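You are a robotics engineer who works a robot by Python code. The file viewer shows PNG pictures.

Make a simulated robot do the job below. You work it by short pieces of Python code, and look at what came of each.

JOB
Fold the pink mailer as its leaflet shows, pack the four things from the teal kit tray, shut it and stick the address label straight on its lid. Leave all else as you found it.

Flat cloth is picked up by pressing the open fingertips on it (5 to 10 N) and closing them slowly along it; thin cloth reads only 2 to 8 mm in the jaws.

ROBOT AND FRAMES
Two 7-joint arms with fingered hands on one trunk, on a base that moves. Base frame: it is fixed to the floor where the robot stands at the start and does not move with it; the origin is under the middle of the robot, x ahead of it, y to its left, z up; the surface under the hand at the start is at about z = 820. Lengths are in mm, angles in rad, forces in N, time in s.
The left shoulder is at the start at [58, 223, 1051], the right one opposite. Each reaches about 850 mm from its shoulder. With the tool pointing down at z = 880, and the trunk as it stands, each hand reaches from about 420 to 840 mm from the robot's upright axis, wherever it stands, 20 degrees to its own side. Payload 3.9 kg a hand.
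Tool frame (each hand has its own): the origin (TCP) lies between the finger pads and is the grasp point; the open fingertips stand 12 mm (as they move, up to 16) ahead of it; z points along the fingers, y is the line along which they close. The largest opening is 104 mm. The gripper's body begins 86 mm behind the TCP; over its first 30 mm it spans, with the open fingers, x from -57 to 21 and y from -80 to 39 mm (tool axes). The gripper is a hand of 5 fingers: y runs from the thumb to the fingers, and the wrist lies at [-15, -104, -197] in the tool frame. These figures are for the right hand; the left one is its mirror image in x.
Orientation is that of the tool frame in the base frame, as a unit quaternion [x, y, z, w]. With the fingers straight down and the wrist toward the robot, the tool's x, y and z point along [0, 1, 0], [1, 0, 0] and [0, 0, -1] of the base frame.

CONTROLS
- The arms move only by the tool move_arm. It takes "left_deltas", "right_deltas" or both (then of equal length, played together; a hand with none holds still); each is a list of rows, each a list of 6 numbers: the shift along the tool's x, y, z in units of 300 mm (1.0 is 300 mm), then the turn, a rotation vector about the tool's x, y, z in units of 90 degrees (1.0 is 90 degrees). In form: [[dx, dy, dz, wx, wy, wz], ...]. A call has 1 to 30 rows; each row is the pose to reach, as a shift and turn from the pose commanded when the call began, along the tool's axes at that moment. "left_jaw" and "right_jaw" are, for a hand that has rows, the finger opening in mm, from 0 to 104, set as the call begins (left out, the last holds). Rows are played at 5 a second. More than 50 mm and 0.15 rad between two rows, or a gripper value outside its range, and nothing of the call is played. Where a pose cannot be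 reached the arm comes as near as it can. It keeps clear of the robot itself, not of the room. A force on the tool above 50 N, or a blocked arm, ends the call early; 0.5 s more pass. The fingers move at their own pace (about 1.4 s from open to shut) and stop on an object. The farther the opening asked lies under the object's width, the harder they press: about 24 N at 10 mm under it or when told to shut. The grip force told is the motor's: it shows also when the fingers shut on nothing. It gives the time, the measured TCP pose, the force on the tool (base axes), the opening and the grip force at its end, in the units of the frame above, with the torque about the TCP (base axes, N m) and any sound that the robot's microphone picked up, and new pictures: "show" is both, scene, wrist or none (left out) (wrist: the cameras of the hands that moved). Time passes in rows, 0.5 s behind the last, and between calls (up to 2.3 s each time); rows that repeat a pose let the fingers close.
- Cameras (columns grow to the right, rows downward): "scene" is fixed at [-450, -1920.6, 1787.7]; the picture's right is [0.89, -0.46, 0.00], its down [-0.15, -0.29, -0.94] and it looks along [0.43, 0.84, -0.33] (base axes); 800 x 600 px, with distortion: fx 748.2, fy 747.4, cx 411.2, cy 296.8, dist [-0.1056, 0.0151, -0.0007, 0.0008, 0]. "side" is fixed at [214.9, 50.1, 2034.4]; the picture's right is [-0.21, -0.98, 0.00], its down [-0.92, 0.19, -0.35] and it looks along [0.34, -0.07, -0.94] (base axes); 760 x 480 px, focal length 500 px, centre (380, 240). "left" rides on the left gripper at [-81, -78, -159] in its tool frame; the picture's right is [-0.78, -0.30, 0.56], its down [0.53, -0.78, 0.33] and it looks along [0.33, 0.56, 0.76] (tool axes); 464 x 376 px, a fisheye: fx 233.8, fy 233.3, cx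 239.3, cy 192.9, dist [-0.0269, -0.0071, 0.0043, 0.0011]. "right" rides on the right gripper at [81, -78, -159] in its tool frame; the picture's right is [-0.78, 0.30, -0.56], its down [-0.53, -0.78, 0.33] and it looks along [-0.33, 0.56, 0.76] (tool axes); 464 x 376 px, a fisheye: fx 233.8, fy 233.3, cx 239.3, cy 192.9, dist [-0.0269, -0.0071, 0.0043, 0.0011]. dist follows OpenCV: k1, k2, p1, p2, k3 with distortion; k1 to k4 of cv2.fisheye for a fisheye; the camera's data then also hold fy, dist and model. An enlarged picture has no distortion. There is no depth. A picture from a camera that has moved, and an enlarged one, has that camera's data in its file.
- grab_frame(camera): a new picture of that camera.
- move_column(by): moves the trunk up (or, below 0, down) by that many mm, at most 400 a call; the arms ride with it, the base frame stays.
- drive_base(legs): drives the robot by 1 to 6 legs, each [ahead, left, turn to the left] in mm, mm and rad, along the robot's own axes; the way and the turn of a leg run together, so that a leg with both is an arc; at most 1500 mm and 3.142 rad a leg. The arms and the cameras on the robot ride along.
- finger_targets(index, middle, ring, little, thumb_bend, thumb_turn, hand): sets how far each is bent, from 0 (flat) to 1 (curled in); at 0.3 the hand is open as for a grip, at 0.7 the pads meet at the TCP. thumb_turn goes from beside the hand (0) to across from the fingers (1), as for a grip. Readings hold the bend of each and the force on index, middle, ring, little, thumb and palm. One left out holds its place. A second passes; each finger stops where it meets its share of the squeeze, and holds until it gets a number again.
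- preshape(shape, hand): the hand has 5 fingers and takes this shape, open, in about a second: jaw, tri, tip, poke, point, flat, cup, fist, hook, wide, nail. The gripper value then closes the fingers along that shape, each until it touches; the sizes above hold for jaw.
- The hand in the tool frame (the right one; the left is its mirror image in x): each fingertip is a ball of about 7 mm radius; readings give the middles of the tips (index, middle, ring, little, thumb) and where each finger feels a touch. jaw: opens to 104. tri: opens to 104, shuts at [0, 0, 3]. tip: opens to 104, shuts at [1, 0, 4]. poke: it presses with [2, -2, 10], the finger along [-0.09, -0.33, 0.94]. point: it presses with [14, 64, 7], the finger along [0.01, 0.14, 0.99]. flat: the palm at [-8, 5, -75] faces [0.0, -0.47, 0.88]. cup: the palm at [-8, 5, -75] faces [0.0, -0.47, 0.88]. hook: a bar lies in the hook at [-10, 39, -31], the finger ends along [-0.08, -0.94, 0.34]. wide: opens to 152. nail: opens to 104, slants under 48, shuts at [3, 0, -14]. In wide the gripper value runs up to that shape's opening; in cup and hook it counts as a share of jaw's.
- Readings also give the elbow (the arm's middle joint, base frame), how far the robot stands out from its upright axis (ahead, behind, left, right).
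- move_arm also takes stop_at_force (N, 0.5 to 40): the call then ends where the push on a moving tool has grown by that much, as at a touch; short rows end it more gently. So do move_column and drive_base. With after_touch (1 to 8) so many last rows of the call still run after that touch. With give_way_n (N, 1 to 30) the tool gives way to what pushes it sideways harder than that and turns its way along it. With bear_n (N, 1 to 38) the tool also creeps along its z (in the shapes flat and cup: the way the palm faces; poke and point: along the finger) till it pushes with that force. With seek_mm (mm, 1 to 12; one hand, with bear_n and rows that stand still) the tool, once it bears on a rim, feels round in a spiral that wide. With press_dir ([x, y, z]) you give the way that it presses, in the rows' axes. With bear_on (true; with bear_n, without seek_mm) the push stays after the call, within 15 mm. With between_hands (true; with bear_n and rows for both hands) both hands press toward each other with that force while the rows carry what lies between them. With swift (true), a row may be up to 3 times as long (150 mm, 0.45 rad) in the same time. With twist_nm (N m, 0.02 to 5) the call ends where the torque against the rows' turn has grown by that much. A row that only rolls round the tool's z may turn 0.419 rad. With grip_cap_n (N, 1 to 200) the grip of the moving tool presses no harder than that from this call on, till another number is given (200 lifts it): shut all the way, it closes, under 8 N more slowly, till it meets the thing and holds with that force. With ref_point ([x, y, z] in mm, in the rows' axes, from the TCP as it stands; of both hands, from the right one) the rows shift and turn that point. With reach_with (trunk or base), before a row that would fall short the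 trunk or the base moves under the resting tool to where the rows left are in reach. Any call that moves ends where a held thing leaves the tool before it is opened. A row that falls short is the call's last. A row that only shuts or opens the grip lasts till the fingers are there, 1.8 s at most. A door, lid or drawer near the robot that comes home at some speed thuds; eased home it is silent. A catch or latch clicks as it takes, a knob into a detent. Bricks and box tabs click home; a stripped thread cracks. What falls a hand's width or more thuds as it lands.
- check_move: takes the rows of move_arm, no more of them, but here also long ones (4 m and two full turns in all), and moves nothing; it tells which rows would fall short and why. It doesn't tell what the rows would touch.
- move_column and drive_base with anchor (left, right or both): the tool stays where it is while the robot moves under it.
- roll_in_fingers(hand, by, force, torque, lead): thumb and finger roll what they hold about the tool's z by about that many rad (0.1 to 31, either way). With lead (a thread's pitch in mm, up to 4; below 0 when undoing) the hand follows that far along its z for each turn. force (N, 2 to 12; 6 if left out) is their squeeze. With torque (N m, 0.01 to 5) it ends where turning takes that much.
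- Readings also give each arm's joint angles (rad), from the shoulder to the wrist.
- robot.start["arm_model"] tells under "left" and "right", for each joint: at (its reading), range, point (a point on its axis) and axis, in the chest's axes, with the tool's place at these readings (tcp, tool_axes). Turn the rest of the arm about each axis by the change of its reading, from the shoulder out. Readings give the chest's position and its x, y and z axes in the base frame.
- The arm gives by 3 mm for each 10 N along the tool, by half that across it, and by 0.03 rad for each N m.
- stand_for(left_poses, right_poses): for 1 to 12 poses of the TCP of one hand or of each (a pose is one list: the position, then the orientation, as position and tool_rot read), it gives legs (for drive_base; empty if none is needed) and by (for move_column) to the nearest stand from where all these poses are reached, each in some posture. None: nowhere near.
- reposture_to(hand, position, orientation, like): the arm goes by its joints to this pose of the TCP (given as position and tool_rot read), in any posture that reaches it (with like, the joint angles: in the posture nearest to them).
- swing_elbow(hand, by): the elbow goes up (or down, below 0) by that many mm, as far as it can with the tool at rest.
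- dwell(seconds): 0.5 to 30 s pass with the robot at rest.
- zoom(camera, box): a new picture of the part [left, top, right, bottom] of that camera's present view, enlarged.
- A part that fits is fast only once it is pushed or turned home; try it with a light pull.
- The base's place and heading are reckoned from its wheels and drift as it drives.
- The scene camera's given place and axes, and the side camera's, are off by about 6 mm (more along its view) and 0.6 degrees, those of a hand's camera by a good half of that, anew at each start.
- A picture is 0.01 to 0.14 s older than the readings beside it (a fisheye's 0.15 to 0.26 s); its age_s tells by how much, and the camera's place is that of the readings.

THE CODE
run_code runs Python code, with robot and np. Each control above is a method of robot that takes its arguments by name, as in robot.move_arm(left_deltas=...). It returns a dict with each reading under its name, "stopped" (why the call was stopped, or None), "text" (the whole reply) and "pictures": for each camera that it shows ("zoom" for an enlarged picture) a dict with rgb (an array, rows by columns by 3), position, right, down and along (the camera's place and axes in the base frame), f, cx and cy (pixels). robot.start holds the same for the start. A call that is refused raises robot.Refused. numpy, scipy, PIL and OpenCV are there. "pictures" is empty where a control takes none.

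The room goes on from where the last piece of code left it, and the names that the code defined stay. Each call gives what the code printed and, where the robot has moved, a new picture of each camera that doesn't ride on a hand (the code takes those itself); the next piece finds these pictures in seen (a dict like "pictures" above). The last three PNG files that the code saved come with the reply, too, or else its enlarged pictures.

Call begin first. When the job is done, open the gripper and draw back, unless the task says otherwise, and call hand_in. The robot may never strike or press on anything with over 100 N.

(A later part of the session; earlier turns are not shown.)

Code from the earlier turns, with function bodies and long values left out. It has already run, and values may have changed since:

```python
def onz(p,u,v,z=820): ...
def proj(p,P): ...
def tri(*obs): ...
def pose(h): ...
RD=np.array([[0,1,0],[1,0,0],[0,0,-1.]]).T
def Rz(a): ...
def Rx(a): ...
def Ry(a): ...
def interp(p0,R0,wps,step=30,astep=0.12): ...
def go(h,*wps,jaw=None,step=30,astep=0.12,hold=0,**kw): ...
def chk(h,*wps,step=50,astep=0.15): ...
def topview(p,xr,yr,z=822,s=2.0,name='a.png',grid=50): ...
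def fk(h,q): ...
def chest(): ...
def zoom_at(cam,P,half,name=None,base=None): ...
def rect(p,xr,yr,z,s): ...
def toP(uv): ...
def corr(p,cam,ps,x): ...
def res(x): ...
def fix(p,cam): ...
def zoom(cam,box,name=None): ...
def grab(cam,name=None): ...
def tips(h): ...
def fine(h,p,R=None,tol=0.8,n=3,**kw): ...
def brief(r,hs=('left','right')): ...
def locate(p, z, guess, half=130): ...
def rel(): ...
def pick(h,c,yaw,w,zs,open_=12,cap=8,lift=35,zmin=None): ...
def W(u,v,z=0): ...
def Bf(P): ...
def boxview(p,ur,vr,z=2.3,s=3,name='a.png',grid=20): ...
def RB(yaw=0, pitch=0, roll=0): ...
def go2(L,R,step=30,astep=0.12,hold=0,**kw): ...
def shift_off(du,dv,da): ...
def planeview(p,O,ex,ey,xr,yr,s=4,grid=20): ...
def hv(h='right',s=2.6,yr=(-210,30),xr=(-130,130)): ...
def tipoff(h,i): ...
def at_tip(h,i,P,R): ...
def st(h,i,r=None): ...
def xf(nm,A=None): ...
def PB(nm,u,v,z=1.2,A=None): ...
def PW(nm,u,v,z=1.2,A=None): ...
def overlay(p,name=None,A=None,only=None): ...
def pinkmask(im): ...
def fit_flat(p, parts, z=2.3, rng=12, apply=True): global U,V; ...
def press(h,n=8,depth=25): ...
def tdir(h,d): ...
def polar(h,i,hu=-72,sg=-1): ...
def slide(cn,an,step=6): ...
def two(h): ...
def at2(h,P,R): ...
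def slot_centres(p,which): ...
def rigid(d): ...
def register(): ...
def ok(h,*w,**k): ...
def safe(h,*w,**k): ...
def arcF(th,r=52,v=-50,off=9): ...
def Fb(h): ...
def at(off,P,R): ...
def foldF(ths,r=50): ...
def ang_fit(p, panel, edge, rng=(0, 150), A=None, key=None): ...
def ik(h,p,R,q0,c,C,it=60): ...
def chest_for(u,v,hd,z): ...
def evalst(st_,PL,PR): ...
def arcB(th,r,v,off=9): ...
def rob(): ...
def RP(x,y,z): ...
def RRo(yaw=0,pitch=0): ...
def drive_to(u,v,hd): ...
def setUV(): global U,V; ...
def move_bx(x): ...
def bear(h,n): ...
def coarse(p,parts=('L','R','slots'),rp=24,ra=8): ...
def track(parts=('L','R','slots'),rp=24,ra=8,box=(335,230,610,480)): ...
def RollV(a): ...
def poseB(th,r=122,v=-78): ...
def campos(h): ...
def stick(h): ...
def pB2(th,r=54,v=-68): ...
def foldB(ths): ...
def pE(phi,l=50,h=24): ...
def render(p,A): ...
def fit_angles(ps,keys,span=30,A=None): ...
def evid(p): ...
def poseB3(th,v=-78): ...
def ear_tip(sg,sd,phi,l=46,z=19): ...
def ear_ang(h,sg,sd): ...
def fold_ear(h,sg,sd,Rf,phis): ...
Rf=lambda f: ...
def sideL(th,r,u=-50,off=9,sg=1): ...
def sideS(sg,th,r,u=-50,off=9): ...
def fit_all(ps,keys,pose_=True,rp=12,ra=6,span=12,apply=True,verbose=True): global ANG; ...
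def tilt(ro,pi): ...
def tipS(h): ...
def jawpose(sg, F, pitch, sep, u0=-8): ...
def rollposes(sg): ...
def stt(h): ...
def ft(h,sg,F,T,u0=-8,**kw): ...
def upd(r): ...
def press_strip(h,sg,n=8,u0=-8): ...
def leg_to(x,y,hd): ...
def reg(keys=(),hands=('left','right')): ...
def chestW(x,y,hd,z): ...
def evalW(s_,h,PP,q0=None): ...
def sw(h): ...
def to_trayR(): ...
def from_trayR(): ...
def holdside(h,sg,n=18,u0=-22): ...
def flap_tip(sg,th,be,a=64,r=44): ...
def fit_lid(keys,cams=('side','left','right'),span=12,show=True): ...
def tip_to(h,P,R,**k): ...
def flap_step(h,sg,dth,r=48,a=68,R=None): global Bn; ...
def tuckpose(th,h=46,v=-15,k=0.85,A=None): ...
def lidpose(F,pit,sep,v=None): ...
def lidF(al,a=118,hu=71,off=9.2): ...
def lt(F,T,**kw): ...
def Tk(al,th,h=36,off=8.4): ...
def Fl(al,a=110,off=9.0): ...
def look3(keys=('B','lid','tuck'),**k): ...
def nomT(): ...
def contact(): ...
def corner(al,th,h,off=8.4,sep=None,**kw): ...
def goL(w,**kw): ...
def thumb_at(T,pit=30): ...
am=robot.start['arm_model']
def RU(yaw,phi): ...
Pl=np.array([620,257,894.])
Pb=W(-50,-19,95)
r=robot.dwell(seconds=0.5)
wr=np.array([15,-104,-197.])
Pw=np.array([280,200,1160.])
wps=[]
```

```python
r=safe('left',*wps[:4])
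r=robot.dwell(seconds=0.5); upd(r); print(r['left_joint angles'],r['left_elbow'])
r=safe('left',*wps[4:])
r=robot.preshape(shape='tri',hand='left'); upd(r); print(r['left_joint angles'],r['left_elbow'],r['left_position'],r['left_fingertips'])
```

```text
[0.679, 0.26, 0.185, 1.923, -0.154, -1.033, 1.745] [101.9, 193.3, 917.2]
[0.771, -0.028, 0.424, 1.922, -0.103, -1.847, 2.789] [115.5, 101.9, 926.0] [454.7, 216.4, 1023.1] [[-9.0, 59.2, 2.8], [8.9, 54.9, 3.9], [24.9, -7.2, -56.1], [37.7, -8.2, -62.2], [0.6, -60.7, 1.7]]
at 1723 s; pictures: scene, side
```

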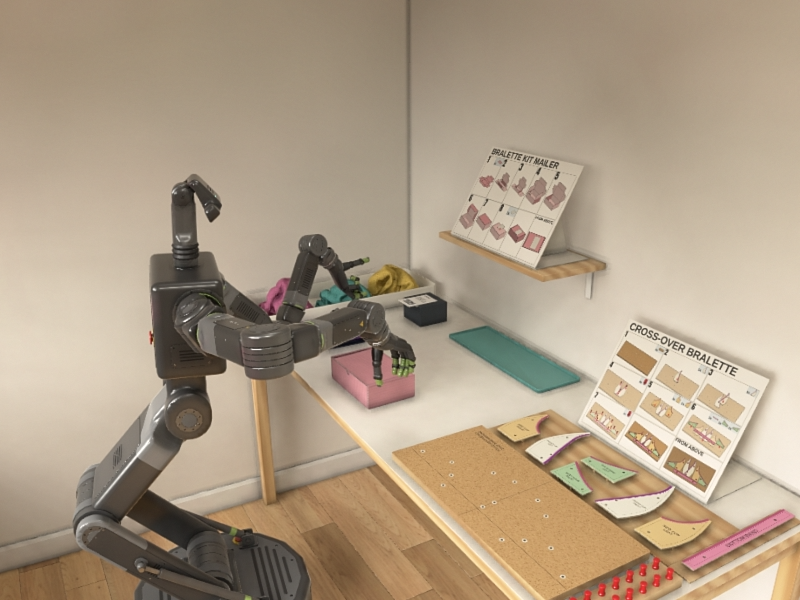

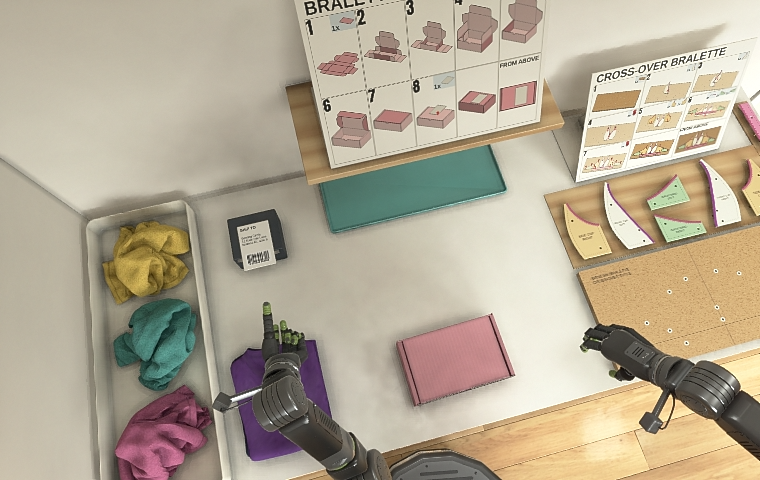

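```python
P,R=pose('left')
r=go('left',(np.array([480,230,1000.]),RU(0,10)),jaw=24,hold=6)
r=robot.swing_elbow(hand='left',by=120); upd(r); print(r['stopped'],r['left_joint angles'],r['left_elbow'],r['left_position'],r['left_fingertips'],r['left_width'])
P,R=pose('left')
ps=zoom_at('scene',P+np.array([-50,0,0]),90,'z1.png')
rs=planeview.__code__.co_varnames[:planeview.__code__.co_argcount]; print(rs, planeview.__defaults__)
gl=grab('left','gl.png')
```

```text
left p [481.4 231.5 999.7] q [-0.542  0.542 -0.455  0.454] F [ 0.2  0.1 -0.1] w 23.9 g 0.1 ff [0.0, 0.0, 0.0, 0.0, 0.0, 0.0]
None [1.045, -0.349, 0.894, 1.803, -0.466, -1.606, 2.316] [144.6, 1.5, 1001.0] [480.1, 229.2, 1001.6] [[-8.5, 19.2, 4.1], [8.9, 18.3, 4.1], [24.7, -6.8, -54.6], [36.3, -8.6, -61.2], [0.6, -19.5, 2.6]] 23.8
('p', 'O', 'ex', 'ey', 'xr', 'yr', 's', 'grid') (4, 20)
at 1726 s; pictures: scene, side, z1.png, gl.png
```

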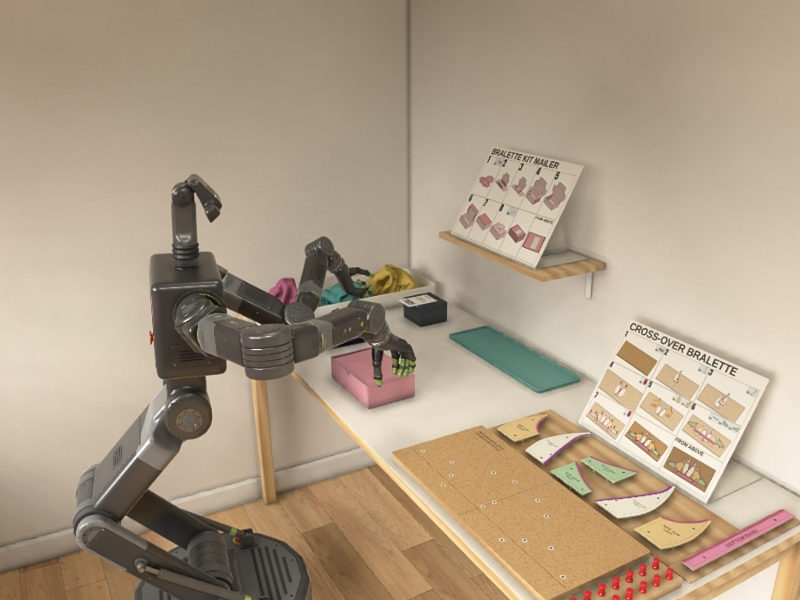

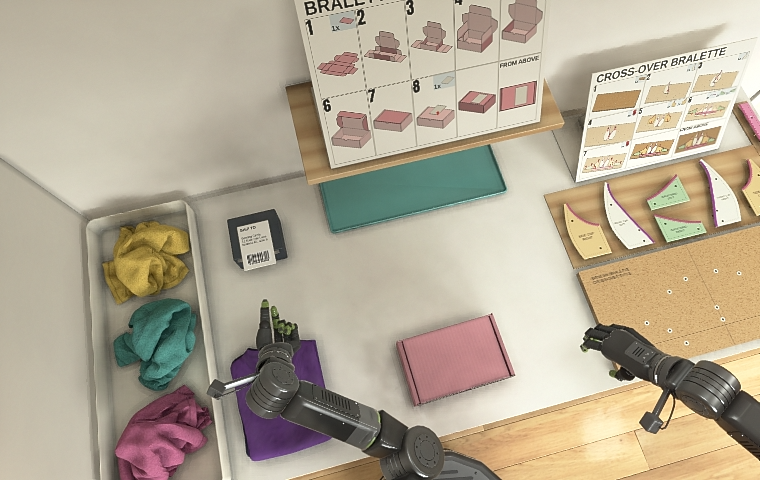

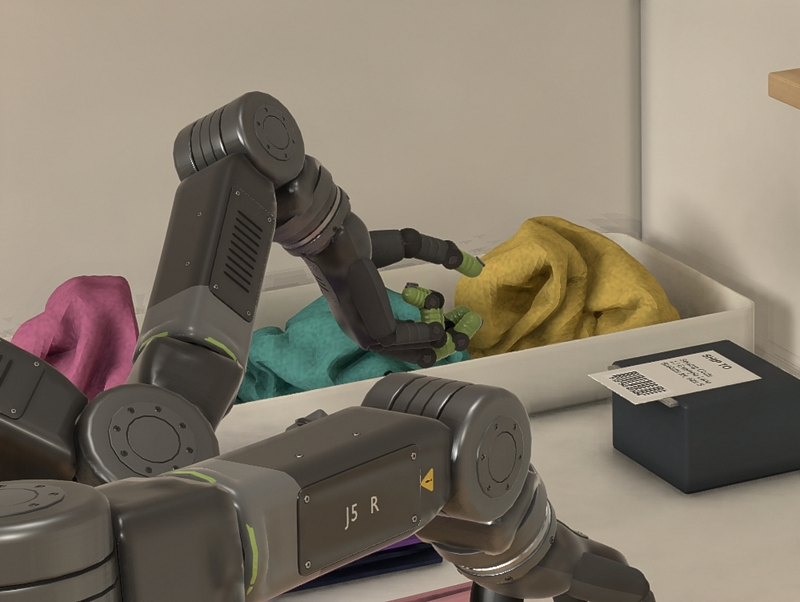

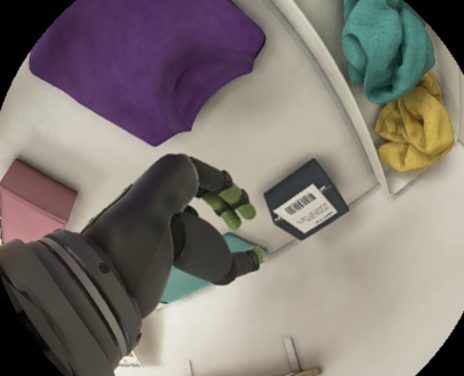

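```python
r=robot.dwell(seconds=0.5); upd(r)
c=np.array(r['chest position']); C=np.array(r['chest axes']).T
cw,Cw=chestW((-166,-79,-7.8,1161)) if chestW.__code__.co_argcount==1 else chestW(-166,-79,-7.8,1161)
print(c,cw); print(C.round(3)); print(np.array(Cw).round(3))
q_now=np.array(r['left_joint angles'])
out=ik('left',*pose('left'),q_now,c,C); print(out)
```

```text
[-180.   -81.7 1161.1] [-179.055  -77.212 1161.   ]
[[ 0.989  0.138  0.051]
 [-0.138  0.99  -0.008]
 [-0.051  0.001  0.999]]
[[ 0.989  0.136  0.058]
 [-0.135  0.991 -0.008]
 [-0.058  0.     0.998]]
(array([ 0.99 , -0.305,  0.817,  1.796, -0.414, -1.631,  2.387]), np.float64(0.08926150916415972), 0.09607358695817658, array([[-121.392,   65.011, 1159.756],
       [-111.792,  133.845, 1159.849],
       [ -40.695,   93.579, 1105.16 ],
       [ 138.487,   11.984,  985.946],
       [ 203.125,   73.451, 1028.582],
       [ 304.063,  215.121, 1138.191],
       [ 341.571,  215.077, 1097.91 ]]))
at 1727 s; pictures: scene, side
```

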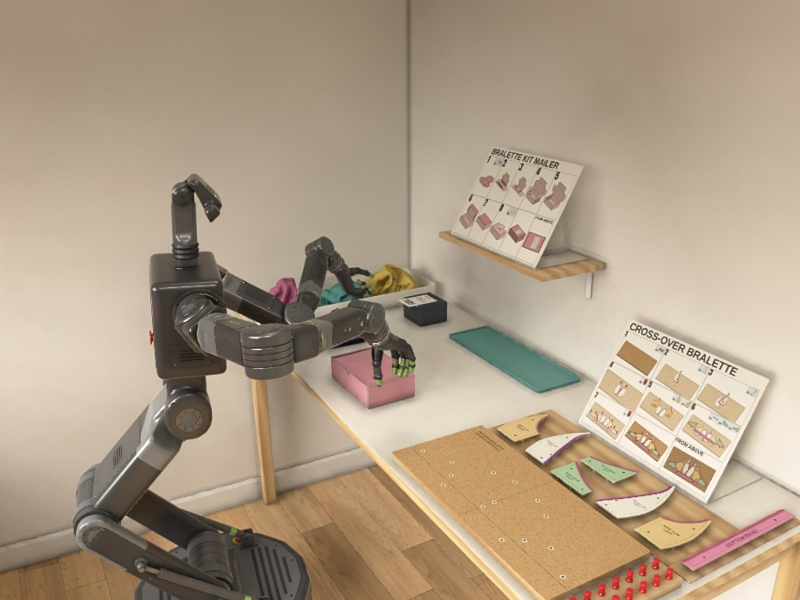

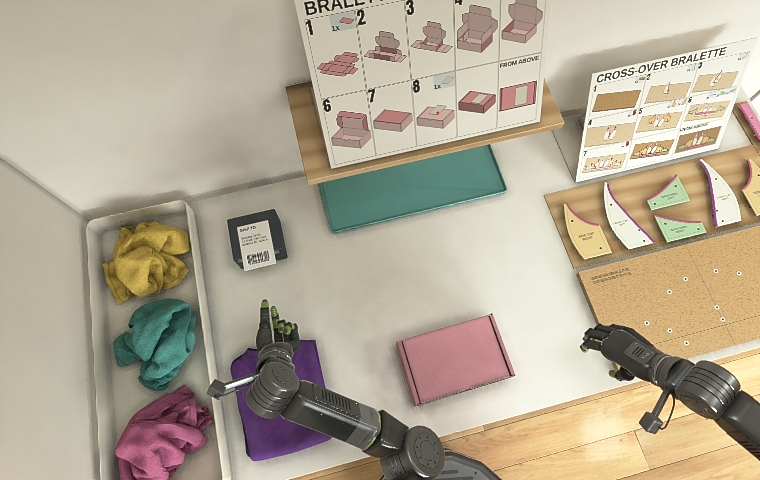

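```python
rng=np.random.default_rng(0)
lo,hi=np.array(am['left']['range']).T
def fam(P,R,c,C,n=60,h='left'):
    S=[]
    for i in range(n):
        q0=lo+(hi-lo)*rng.uniform(.1,.9,7)
        q,e,mg,pts=ik(h,P,R,q0,c,C)
        if e<1.0 and not any(np.abs(q-s[0]).max()<0.35 for s in S): S.append((q,mg,pts[3]))
    for s in sorted(S,key=lambda s:-s[1]): print('   ',s[0].round(2),round(s[1],2),s[2].round())
    return S
for nm,P,R in [('now',*pose('left')),('pick',np.array([618,257,894.]),RU(3,5)),('lid',W(-50,-19,100),RU(4,20))]:
    print(nm); fam(P,R,c,C)
```

```text
now
    [ 1.6   1.18 -1.62  1.8   0.96 -1.   -2.2 ] 0.72 [  70.  407. 1157.]
    [ 1.74  1.18 -1.8   1.8  -2.16  0.95  0.99] 0.71 [  71.  406. 1175.]
    [ 1.03  1.1  -0.88  1.8   0.85 -1.21 -2.38] 0.62 [  68.  396. 1079.]
    [ 0.94  1.06 -0.74  1.8  -2.32  1.26  0.71] 0.54 [  69.  390. 1061.]
    [-0.74  2.27  0.37  1.8  -2.08  0.53  1.36] 0.29 [  88.  352. 1301.]
    [ 0.89 -0.2   0.66  1.8  -0.29 -1.68  2.54] 0.2 [129.  50. 954.]
    [ 2.13 -0.31  2.31  1.8   2.1   0.78 -1.67] 0.09 [ 155.   10. 1305.]
    [ 1.06 -0.36  0.92  1.8   2.66  1.59 -0.84] 0.04 [ 142.   -3. 1003.]
    [ 2.05 -0.38  2.2   1.8  -1.01 -0.87  1.54] 0.03 [ 158.  -11. 1277.]
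pick
    [ 1.48  0.78 -1.83  1.01 -2.12  0.51  0.88] 0.73 [ 160.  314. 1121.]
    [ 1.5   0.77 -1.87  1.01  1.03 -0.5  -2.24] 0.69 [ 161.  313. 1125.]
    [ 1.31  0.79 -1.48  1.01  0.91 -0.62 -2.4 ] 0.61 [ 149.  318. 1085.]
    [ 1.22  0.78 -1.31  1.01 -2.29  0.67  0.67] 0.58 [ 145.  316. 1068.]
    [ 1.08 -0.09  0.98  1.01 -0.36 -0.95  2.49] 0.31 [169.  82. 998.]
    [ 1.57 -0.12  2.04  1.01  2.24  0.63 -1.26] 0.28 [ 209.   67. 1136.]
    [ 1.53 -0.14  1.95  1.01 -0.86 -0.66  1.93] 0.26 [ 206.   62. 1125.]
    [ 1.34 -0.18  1.55  1.01 -0.67 -0.81  2.16] 0.23 [ 193.   53. 1069.]
lid
    [ 1.65  0.04 -1.83  1.87 -2.13  1.59  2.1 ] 0.41 [ 213.   83. 1161.]
    [ 1.6   0.05 -1.79  1.87  0.98 -1.64 -1.07] 0.37 [ 213.   86. 1147.]
at 1727 s; pictures: none, as the robot has not moved
```

```python
r=robot.swing_elbow(hand='left',by=-60); upd(r); print(r['stopped'],r['left_joint angles'],r['left_elbow'])
r=safe('left',*wps[::-1][:-1])
print(r['left_joint angles'],r['left_elbow'])
wps2=[]
for t in np.linspace(0,1,7):
    R=Rx(180*t)@Ry(-(40+60*t))@RD
    wps2.append((Pw-R@wr,R))
print(evalW((-166,-79,-7.8,1161),'left',wps2,np.array(r['left_joint angles'])))
```

```text
None [0.836, -0.119, 0.569, 1.803, -0.206, -1.716, 2.639] [123.9, 75.0, 940.1]
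[0.798, 0.962, -0.475, 1.925, 0.185, -0.888, 1.424] [72.2, 374.2, 1029.3]
[(0.6, [69, 397, 1066]), (0.6, [68, 403, 1083]), (0.6, [67, 408, 1100]), (0.6, [66, 412, 1123]), (0.6, [66, 415, 1158]), (0.6, [66, 414, 1179]), (0.6, [66, 414, 1183])]
at 1734 s; pictures: scene, side
```

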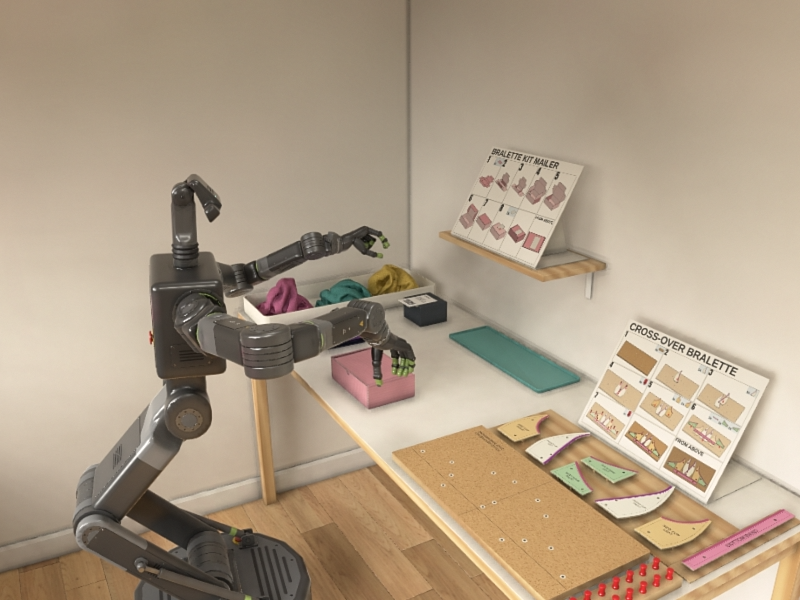

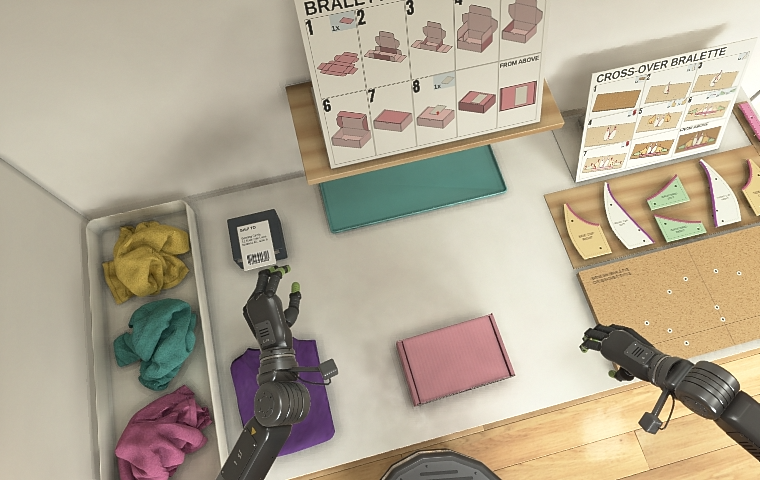

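```python
r=safe('left',*wps2[:4]); print(r['left_joint angles'],r['left_elbow'])
r=safe('left',*wps2[4:]); print(r['left_joint angles'],r['left_elbow'])
r=safe('left',(np.array([520,245,960.]),RU(3,5))); print(r['left_joint angles'],r['left_elbow'])
P,R=pose('left')
ps=zoom_at('scene',P+np.array([-10,0,0]),75,'z1.png')
gl=grab('left','gl.png')
```

```text
[1.257, 1.185, -1.127, 1.929, 0.129, -0.562, -0.269] [61.8, 408.4, 1117.6]
[1.836, 1.201, -1.834, 1.913, 0.997, -1.025, -2.1] [62.2, 410.1, 1186.3]
[1.681, 1.082, -1.902, 1.639, 0.784, -0.78, -1.967] [97.6, 390.3, 1164.8]
at 1743 s; pictures: scene, side, z1.png, gl.png
```

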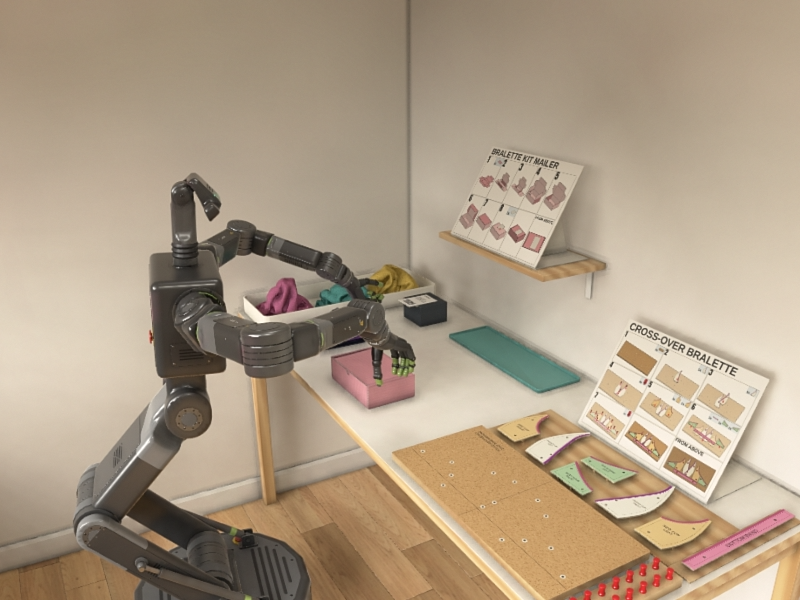

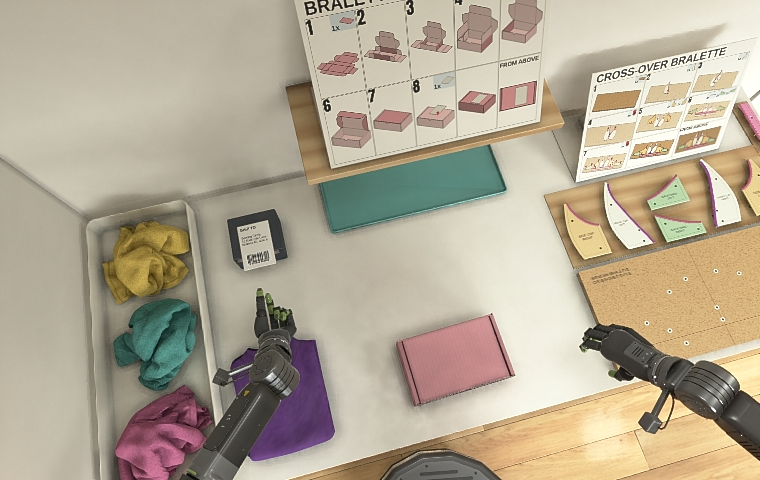

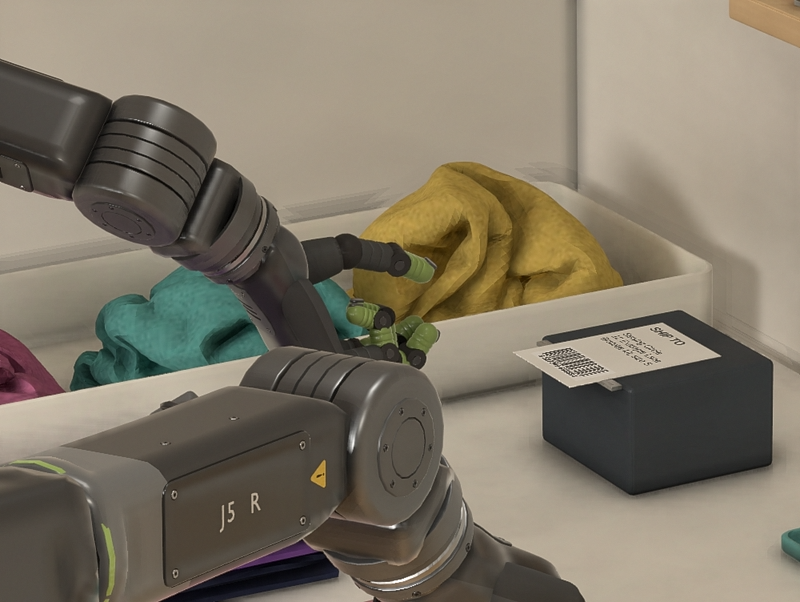

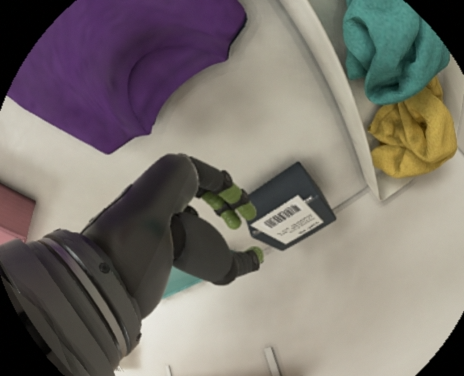

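```python
r=go('left',(np.array([520,245,1030.]),RU(3,0)),jaw=0,hold=8)
print(r['left_fingertips'],r['left_width'])
P,R=pose('left')
ps=zoom_at('scene',P+np.array([-40,0,0]),55,'z1.png')
im=planeview(ps,P,R[:,2],-R[:,1],(-160,40),(-90,90),s=5,grid=20)
print(type(im))
from PIL import Image
(im if hasattr(im,'save') else Image.fromarray(im)).save('a.png')
```

```text
left p [ 518.1  245.8 1029.9] q [-0.511  0.486 -0.489  0.513] F [-0.  -0.   0.1] w 0.0 g 23.8 ff [0.0, 0.1, 0.0, 0.0, 0.1, 0.1]
[[-8.1, 2.6, 3.9], [9.1, 0.3, 2.2], [25.0, -6.0, -64.7], [36.6, -7.0, -69.7], [0.4, -0.9, 0.9]] 0.0
<class 'numpy.ndarray'>
at 1746 s; pictures: scene, side, z1.png, a.png
```

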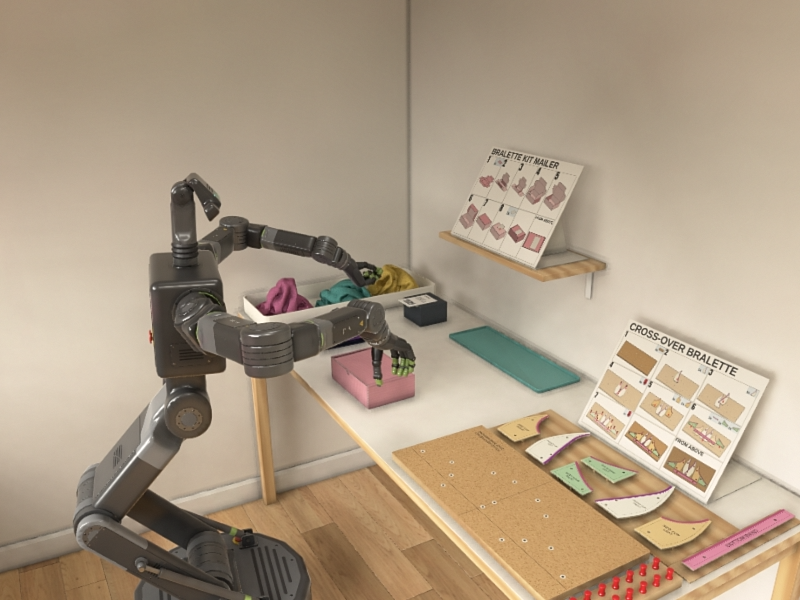

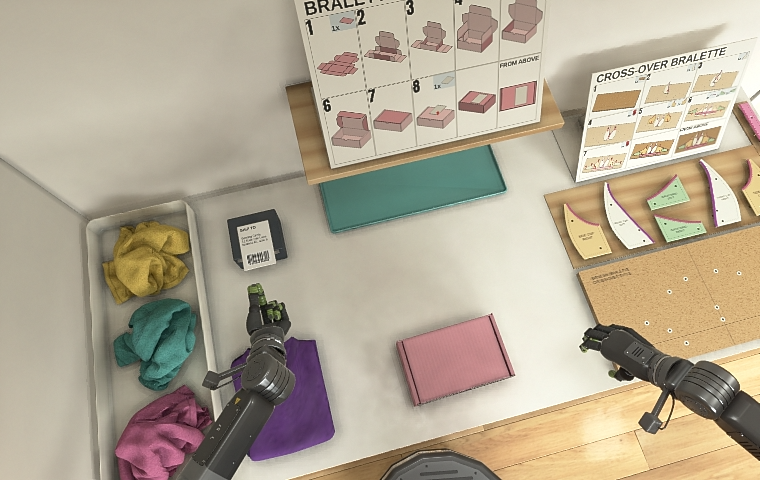

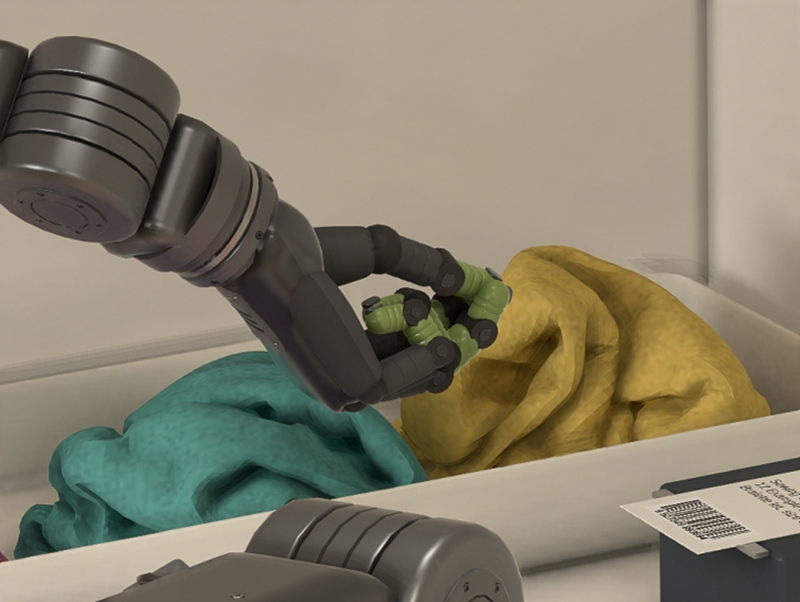

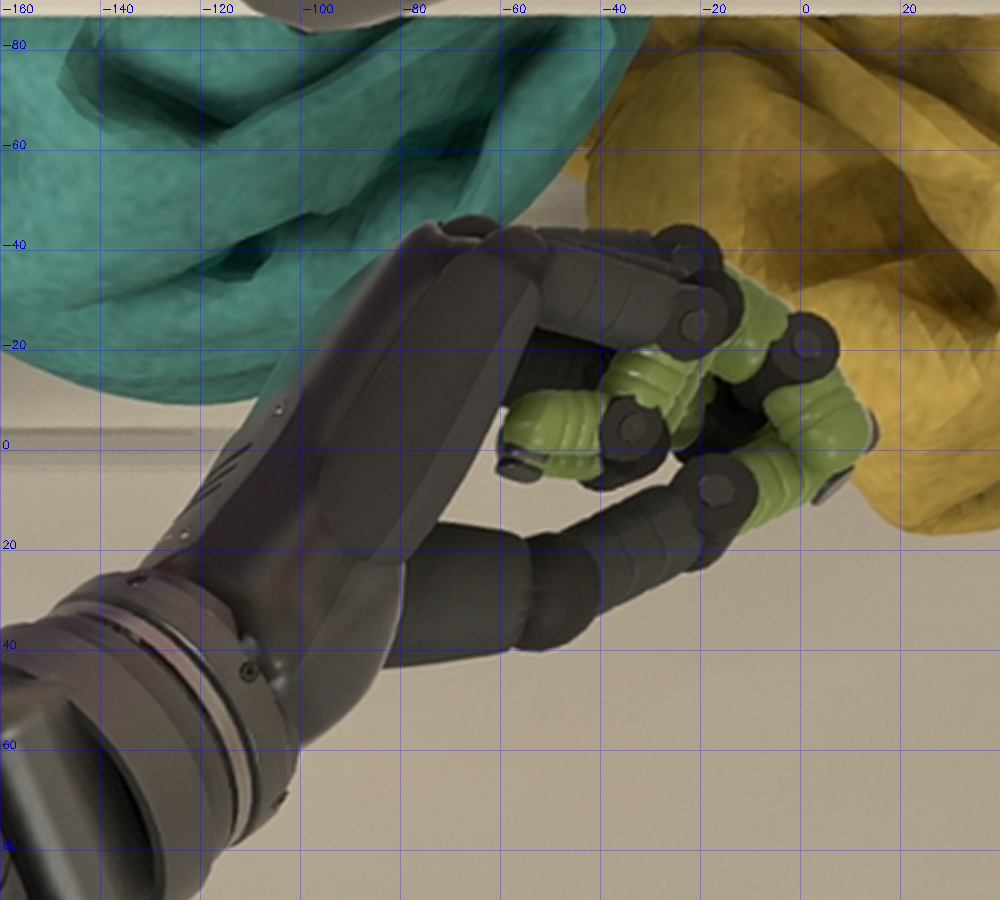

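```python
Rp=RU(3.3,5)
dirx=Rz(3.3)@np.array([1,0,0.])
E0=np.array([612.2,257.4,893.6])
r=go('left',(E0-60*dirx+[0,0,40],Rp),jaw=26,hold=5)
r=go('left',(E0-38*dirx,Rp),stop_at_force=4)
r=fine('left',E0-38*dirx,Rp)
sw('left'); print(pose('left'))
pl=zoom_at('left',E0+np.array([20,0,0]),75,'z1.png')
ps=zoom_at('side',E0+np.array([10,0,0]),50,'z2.png')
pc=zoom_at('scene',E0+np.array([10,0,0]),50,'z3.png')
```

```text
left p [553.8 254.8 933.8] q [ 0.537 -0.505  0.462 -0.493] F [-0.  -0.2  0.1] w 24.5 g 0.0 ff [0.0, 0.0, 0.0, 0.0, 0.0, 0.1]
left p [575.  254.9 894.3] q [ 0.536 -0.506  0.463 -0.492] F [-0.5 -0.4 -1.1] w 24.6 g 0.0 ff [0.1, 0.0, 0.0, 0.1, 0.1, 0.1]
left fine err [-0.8 -0.7 -0.4]
left p [573.5 254.5 893.2] w 24.6 g 0.0 F [ 0.  -0.2 -0.7] ff [0.0, 0.0, 0.0, 0.0, 0.0, 0.1] tipz [872.5 872.7 913.2] 
(array([573.5, 254.5, 893.2]), array([[ 0.06 , -0.086,  0.995],
       [-0.998, -0.007,  0.06 ],
       [ 0.001, -0.996, -0.086]]))
at 1752 s; pictures: scene, side, z1.png, z2.png, z3.png
```

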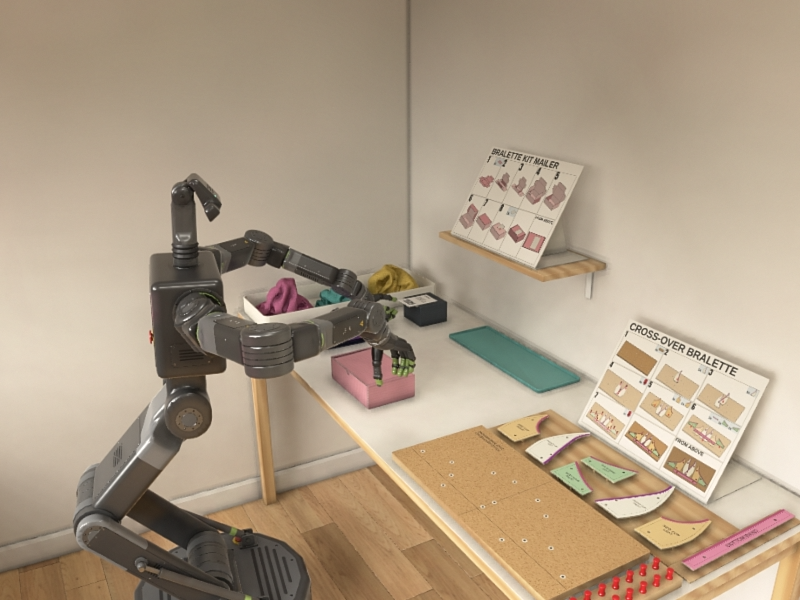

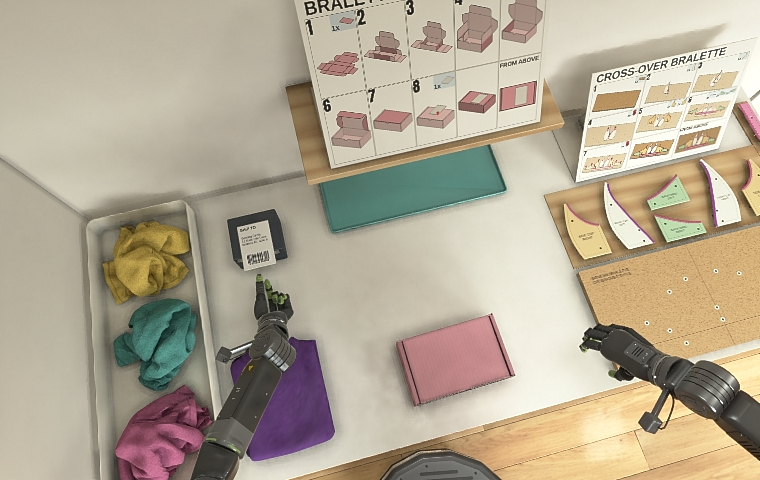

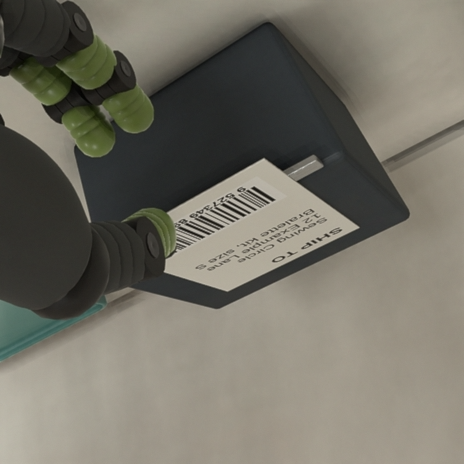

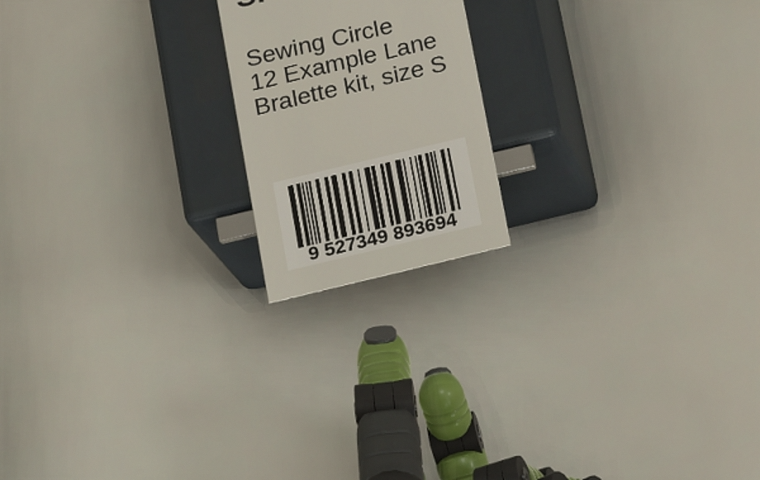

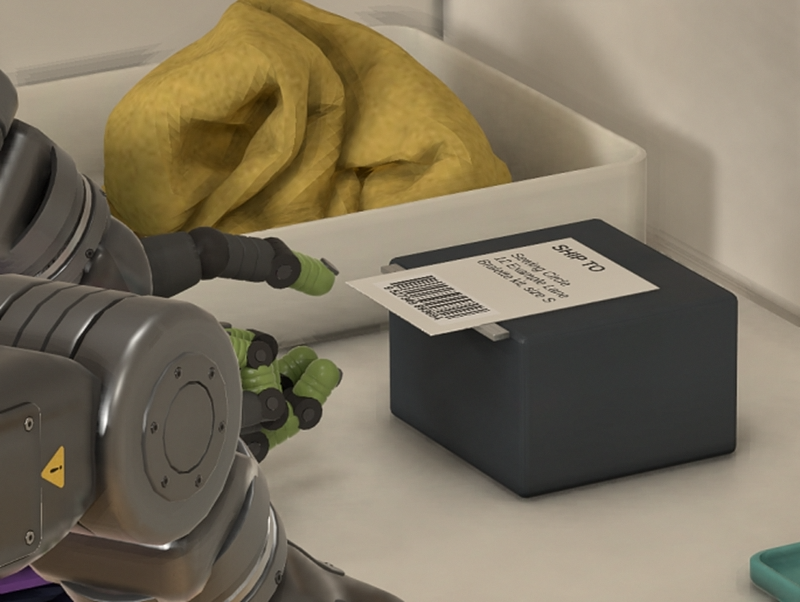

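```python
T=np.array(tips('left')); print(T.round(1))
for nm,pp in [('left',pl),('side',ps),('scene',pc)]:
    print(nm,[np.round(proj(pp,t),0).tolist() for t in T[[0,1,4]]])
print('thumb',tri((ps,381,351),(pc,315,278)))
print('middle',tri((ps,444,393),(pc,323,376)))
print('FL',tri((ps,269,303),(pc,346,282)),'FR',tri((ps,510,245),(pc,432,335)))
print('bar R',tri((ps,535,166),(pc,498,337)),'bar L',onz(ps,221,244,893))
print('left cam FL',onz(pl,264.5,158,893.6),'BL',onz(pl,359,227,893.6),'BR',onz(pl,228,291,893.6))
print('FL left+side',tri((pl,264.5,158),(ps,269,303)),'left+scene',tri((pl,264.5,158),(pc,346,282)))
```

```text
[[575.2 264.  872.5]
 [575.9 245.7 872.7]
 [521.2 226.3 904.7]
 [514.4 214.6 906.4]
 [578.5 255.  913.2]]
left [[[137.0, 102.0]], [[96.0, 128.0]], [[154.0, 222.0]]]
side [[[398.0, 406.0]], [[456.0, 393.0]], [[396.0, 355.0]]]
scene [[[303.0, 363.0]], [[322.0, 376.0]], [[318.0, 280.0]]]
thumb (array([580.235, 259.844, 912.498]), [0.9, 0.9])
middle (array([577.402, 249.426, 871.214]), [0.3, 0.3])
FL (array([610.207, 295.477, 893.771]), [0.7, 0.7]) FR (array([614.488, 219.405, 893.61 ]), [0.7, 0.7])
bar R (array([640.083, 208.52 , 891.836]), [1.1, 1.1]) bar L [632.039 308.616 893.   ]
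left cam FL [615.764 288.347 893.6  ] BL [736.056 295.08  893.6  ] BR [743.007 216.118 893.6  ]
FL left+side (array([606.808, 292.235, 898.857]), [2.4, 2.4]) left+scene (array([608.273, 289.589, 896.626]), [0.4, 0.4])
at 1752 s; pictures: none, as the robot has not moved
```

```python
E1=np.array([610.7,253.2,895.0])
r=go('left',(E1-10*dirx,Rp),stop_at_force=2.5,step=10)
r=go('left',(E1+6.5*dirx,Rp),stop_at_force=2.5,step=4)
r=fine('left',E1+6.5*dirx,Rp,stop_at_force=2.5)
r=go('left',pose('left'),jaw=10,hold=5)
sw('left'); print(pose('left')); print(np.array(tips('left')).round(1))
pl=zoom_at('left',E0+np.array([10,0,0]),60,'z1.png')
ps=zoom_at('side',E0+np.array([10,0,0]),50,'z2.png')
pc=zoom_at('scene',E0+np.array([10,0,0]),45,'z3.png')
```

```text
left p [602.7 252.8 896.5] q [ 0.536 -0.504  0.465 -0.492] F [0.  0.4 1. ] w 24.6 g 0.0 ff [0.1, 0.0, 0.0, 0.1, 0.0, 0.0]
left p [616.8 252.6 893.4] q [ 0.536 -0.507  0.461 -0.493] F [-0.1  1.1 -0.9] w 24.6 g 0.0 ff [0.0, 0.0, 0.0, 0.0, 0.0, 0.0]
left fine err [-0.3  0.  -0.2]
left p [616.8 253.7 894.9] q [ 0.535 -0.508  0.462 -0.492] F [0.  0.2 0.3] w 8.6 g 0.1 ff [0.0, 0.1, 0.0, 0.0, 0.0, 0.0]
left p [616.8 253.7 894.9] w 8.6 g 0.1 F [0.  0.2 0.3] ff [0.0, 0.1, 0.0, 0.0, 0.0, 0.0] tipz [882.7 882.  906.8] 
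(array([616.8, 253.7, 894.9]), array([[ 0.057, -0.089,  0.994],
       [-0.998,  0.   ,  0.057],
       [-0.006, -0.996, -0.089]]))
[[620.1 262.3 882.7]
 [620.9 244.5 882. ]
 [562.5 225.8 906.2]
 [557.6 213.9 908. ]
 [621.2 253.5 906.8]]
at 1759 s; pictures: scene, side, z1.png, z2.png, z3.png
```

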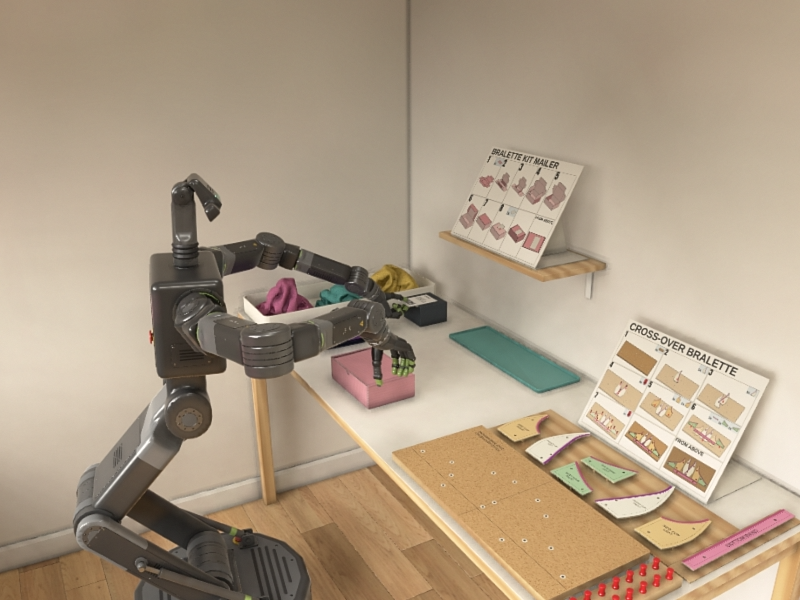

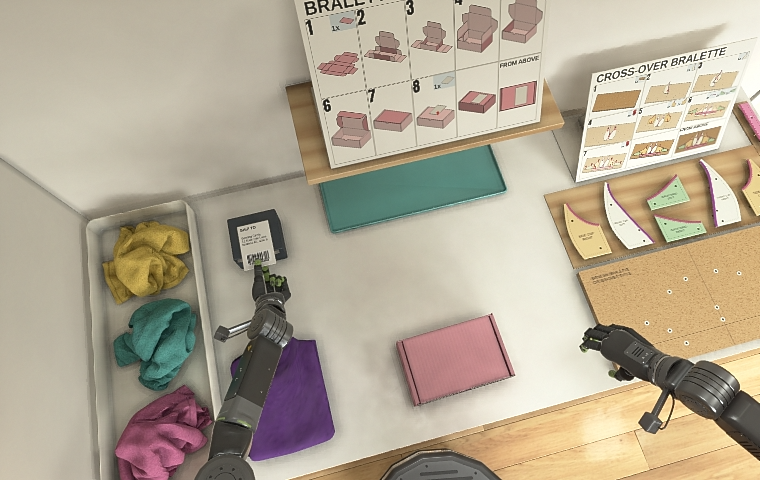

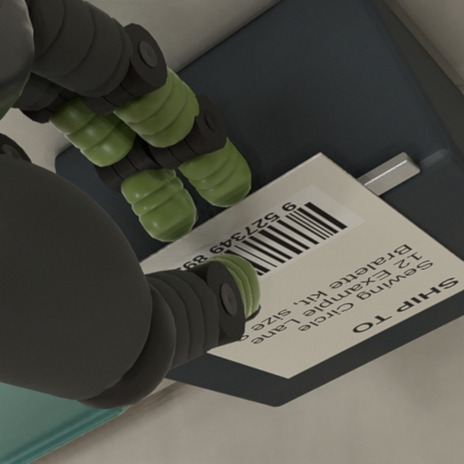

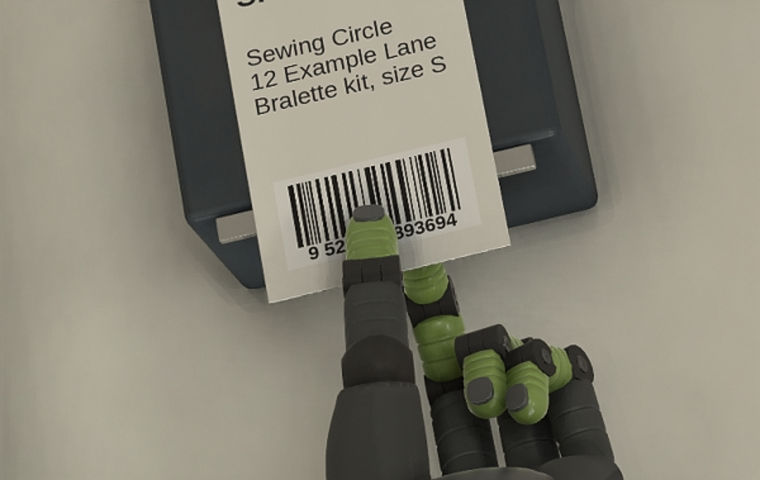

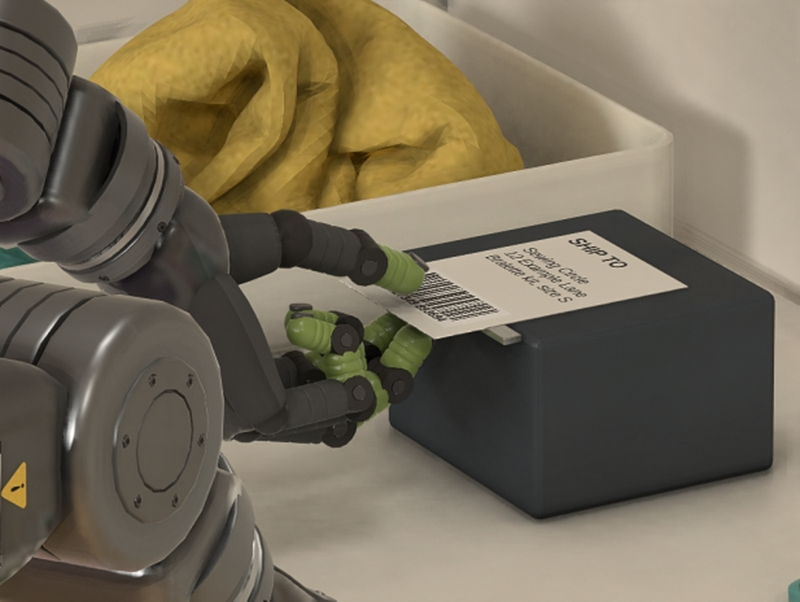

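```python
r=go('left',(E1+6.5*dirx,Rp),jaw=0,hold=8,grip_cap_n=10)
sw('left'); print(r['left_fingertips'], r['left_ft_torque']); print(np.array(tips('left')).round(1))
pl=zoom_at('left',E0+np.array([10,0,0]),60,'z1.png')
ps=zoom_at('side',E0+np.array([40,0,0]),65,'z2.png')
pc=zoom_at('scene',E0+np.array([30,0,0]),45,'z3.png')
```

```text
left p [617.4 253.9 895. ] q [ 0.538 -0.505  0.465 -0.489] F [1.2 0.  0.7] w 0.0 g 9.9 ff [4.6, 2.6, 0.0, 0.0, 8.6, 0.0]
left p [617.4 253.9 895. ] w 0.0 g 9.9 F [1.2 0.  0.7] ff [4.6, 2.6, 0.0, 0.0, 8.6, 0.0] tipz [890.4 890.1 901.4] 
[[-8.9, 4.2, 4.2], [7.8, 4.7, 3.4], [24.8, -6.2, -64.4], [36.5, -6.7, -69.2], [-0.3, -6.7, 3.3]] [-0.02, -0.03, -0.03]
[[620.7 263.  890.4]
 [620.8 246.3 890.1]
 [555.3 225.6 907.1]
 [551.3 213.6 908.1]
 [621.3 254.5 901.4]]
at 1761 s; pictures: scene, side, z1.png, z2.png, z3.png
```

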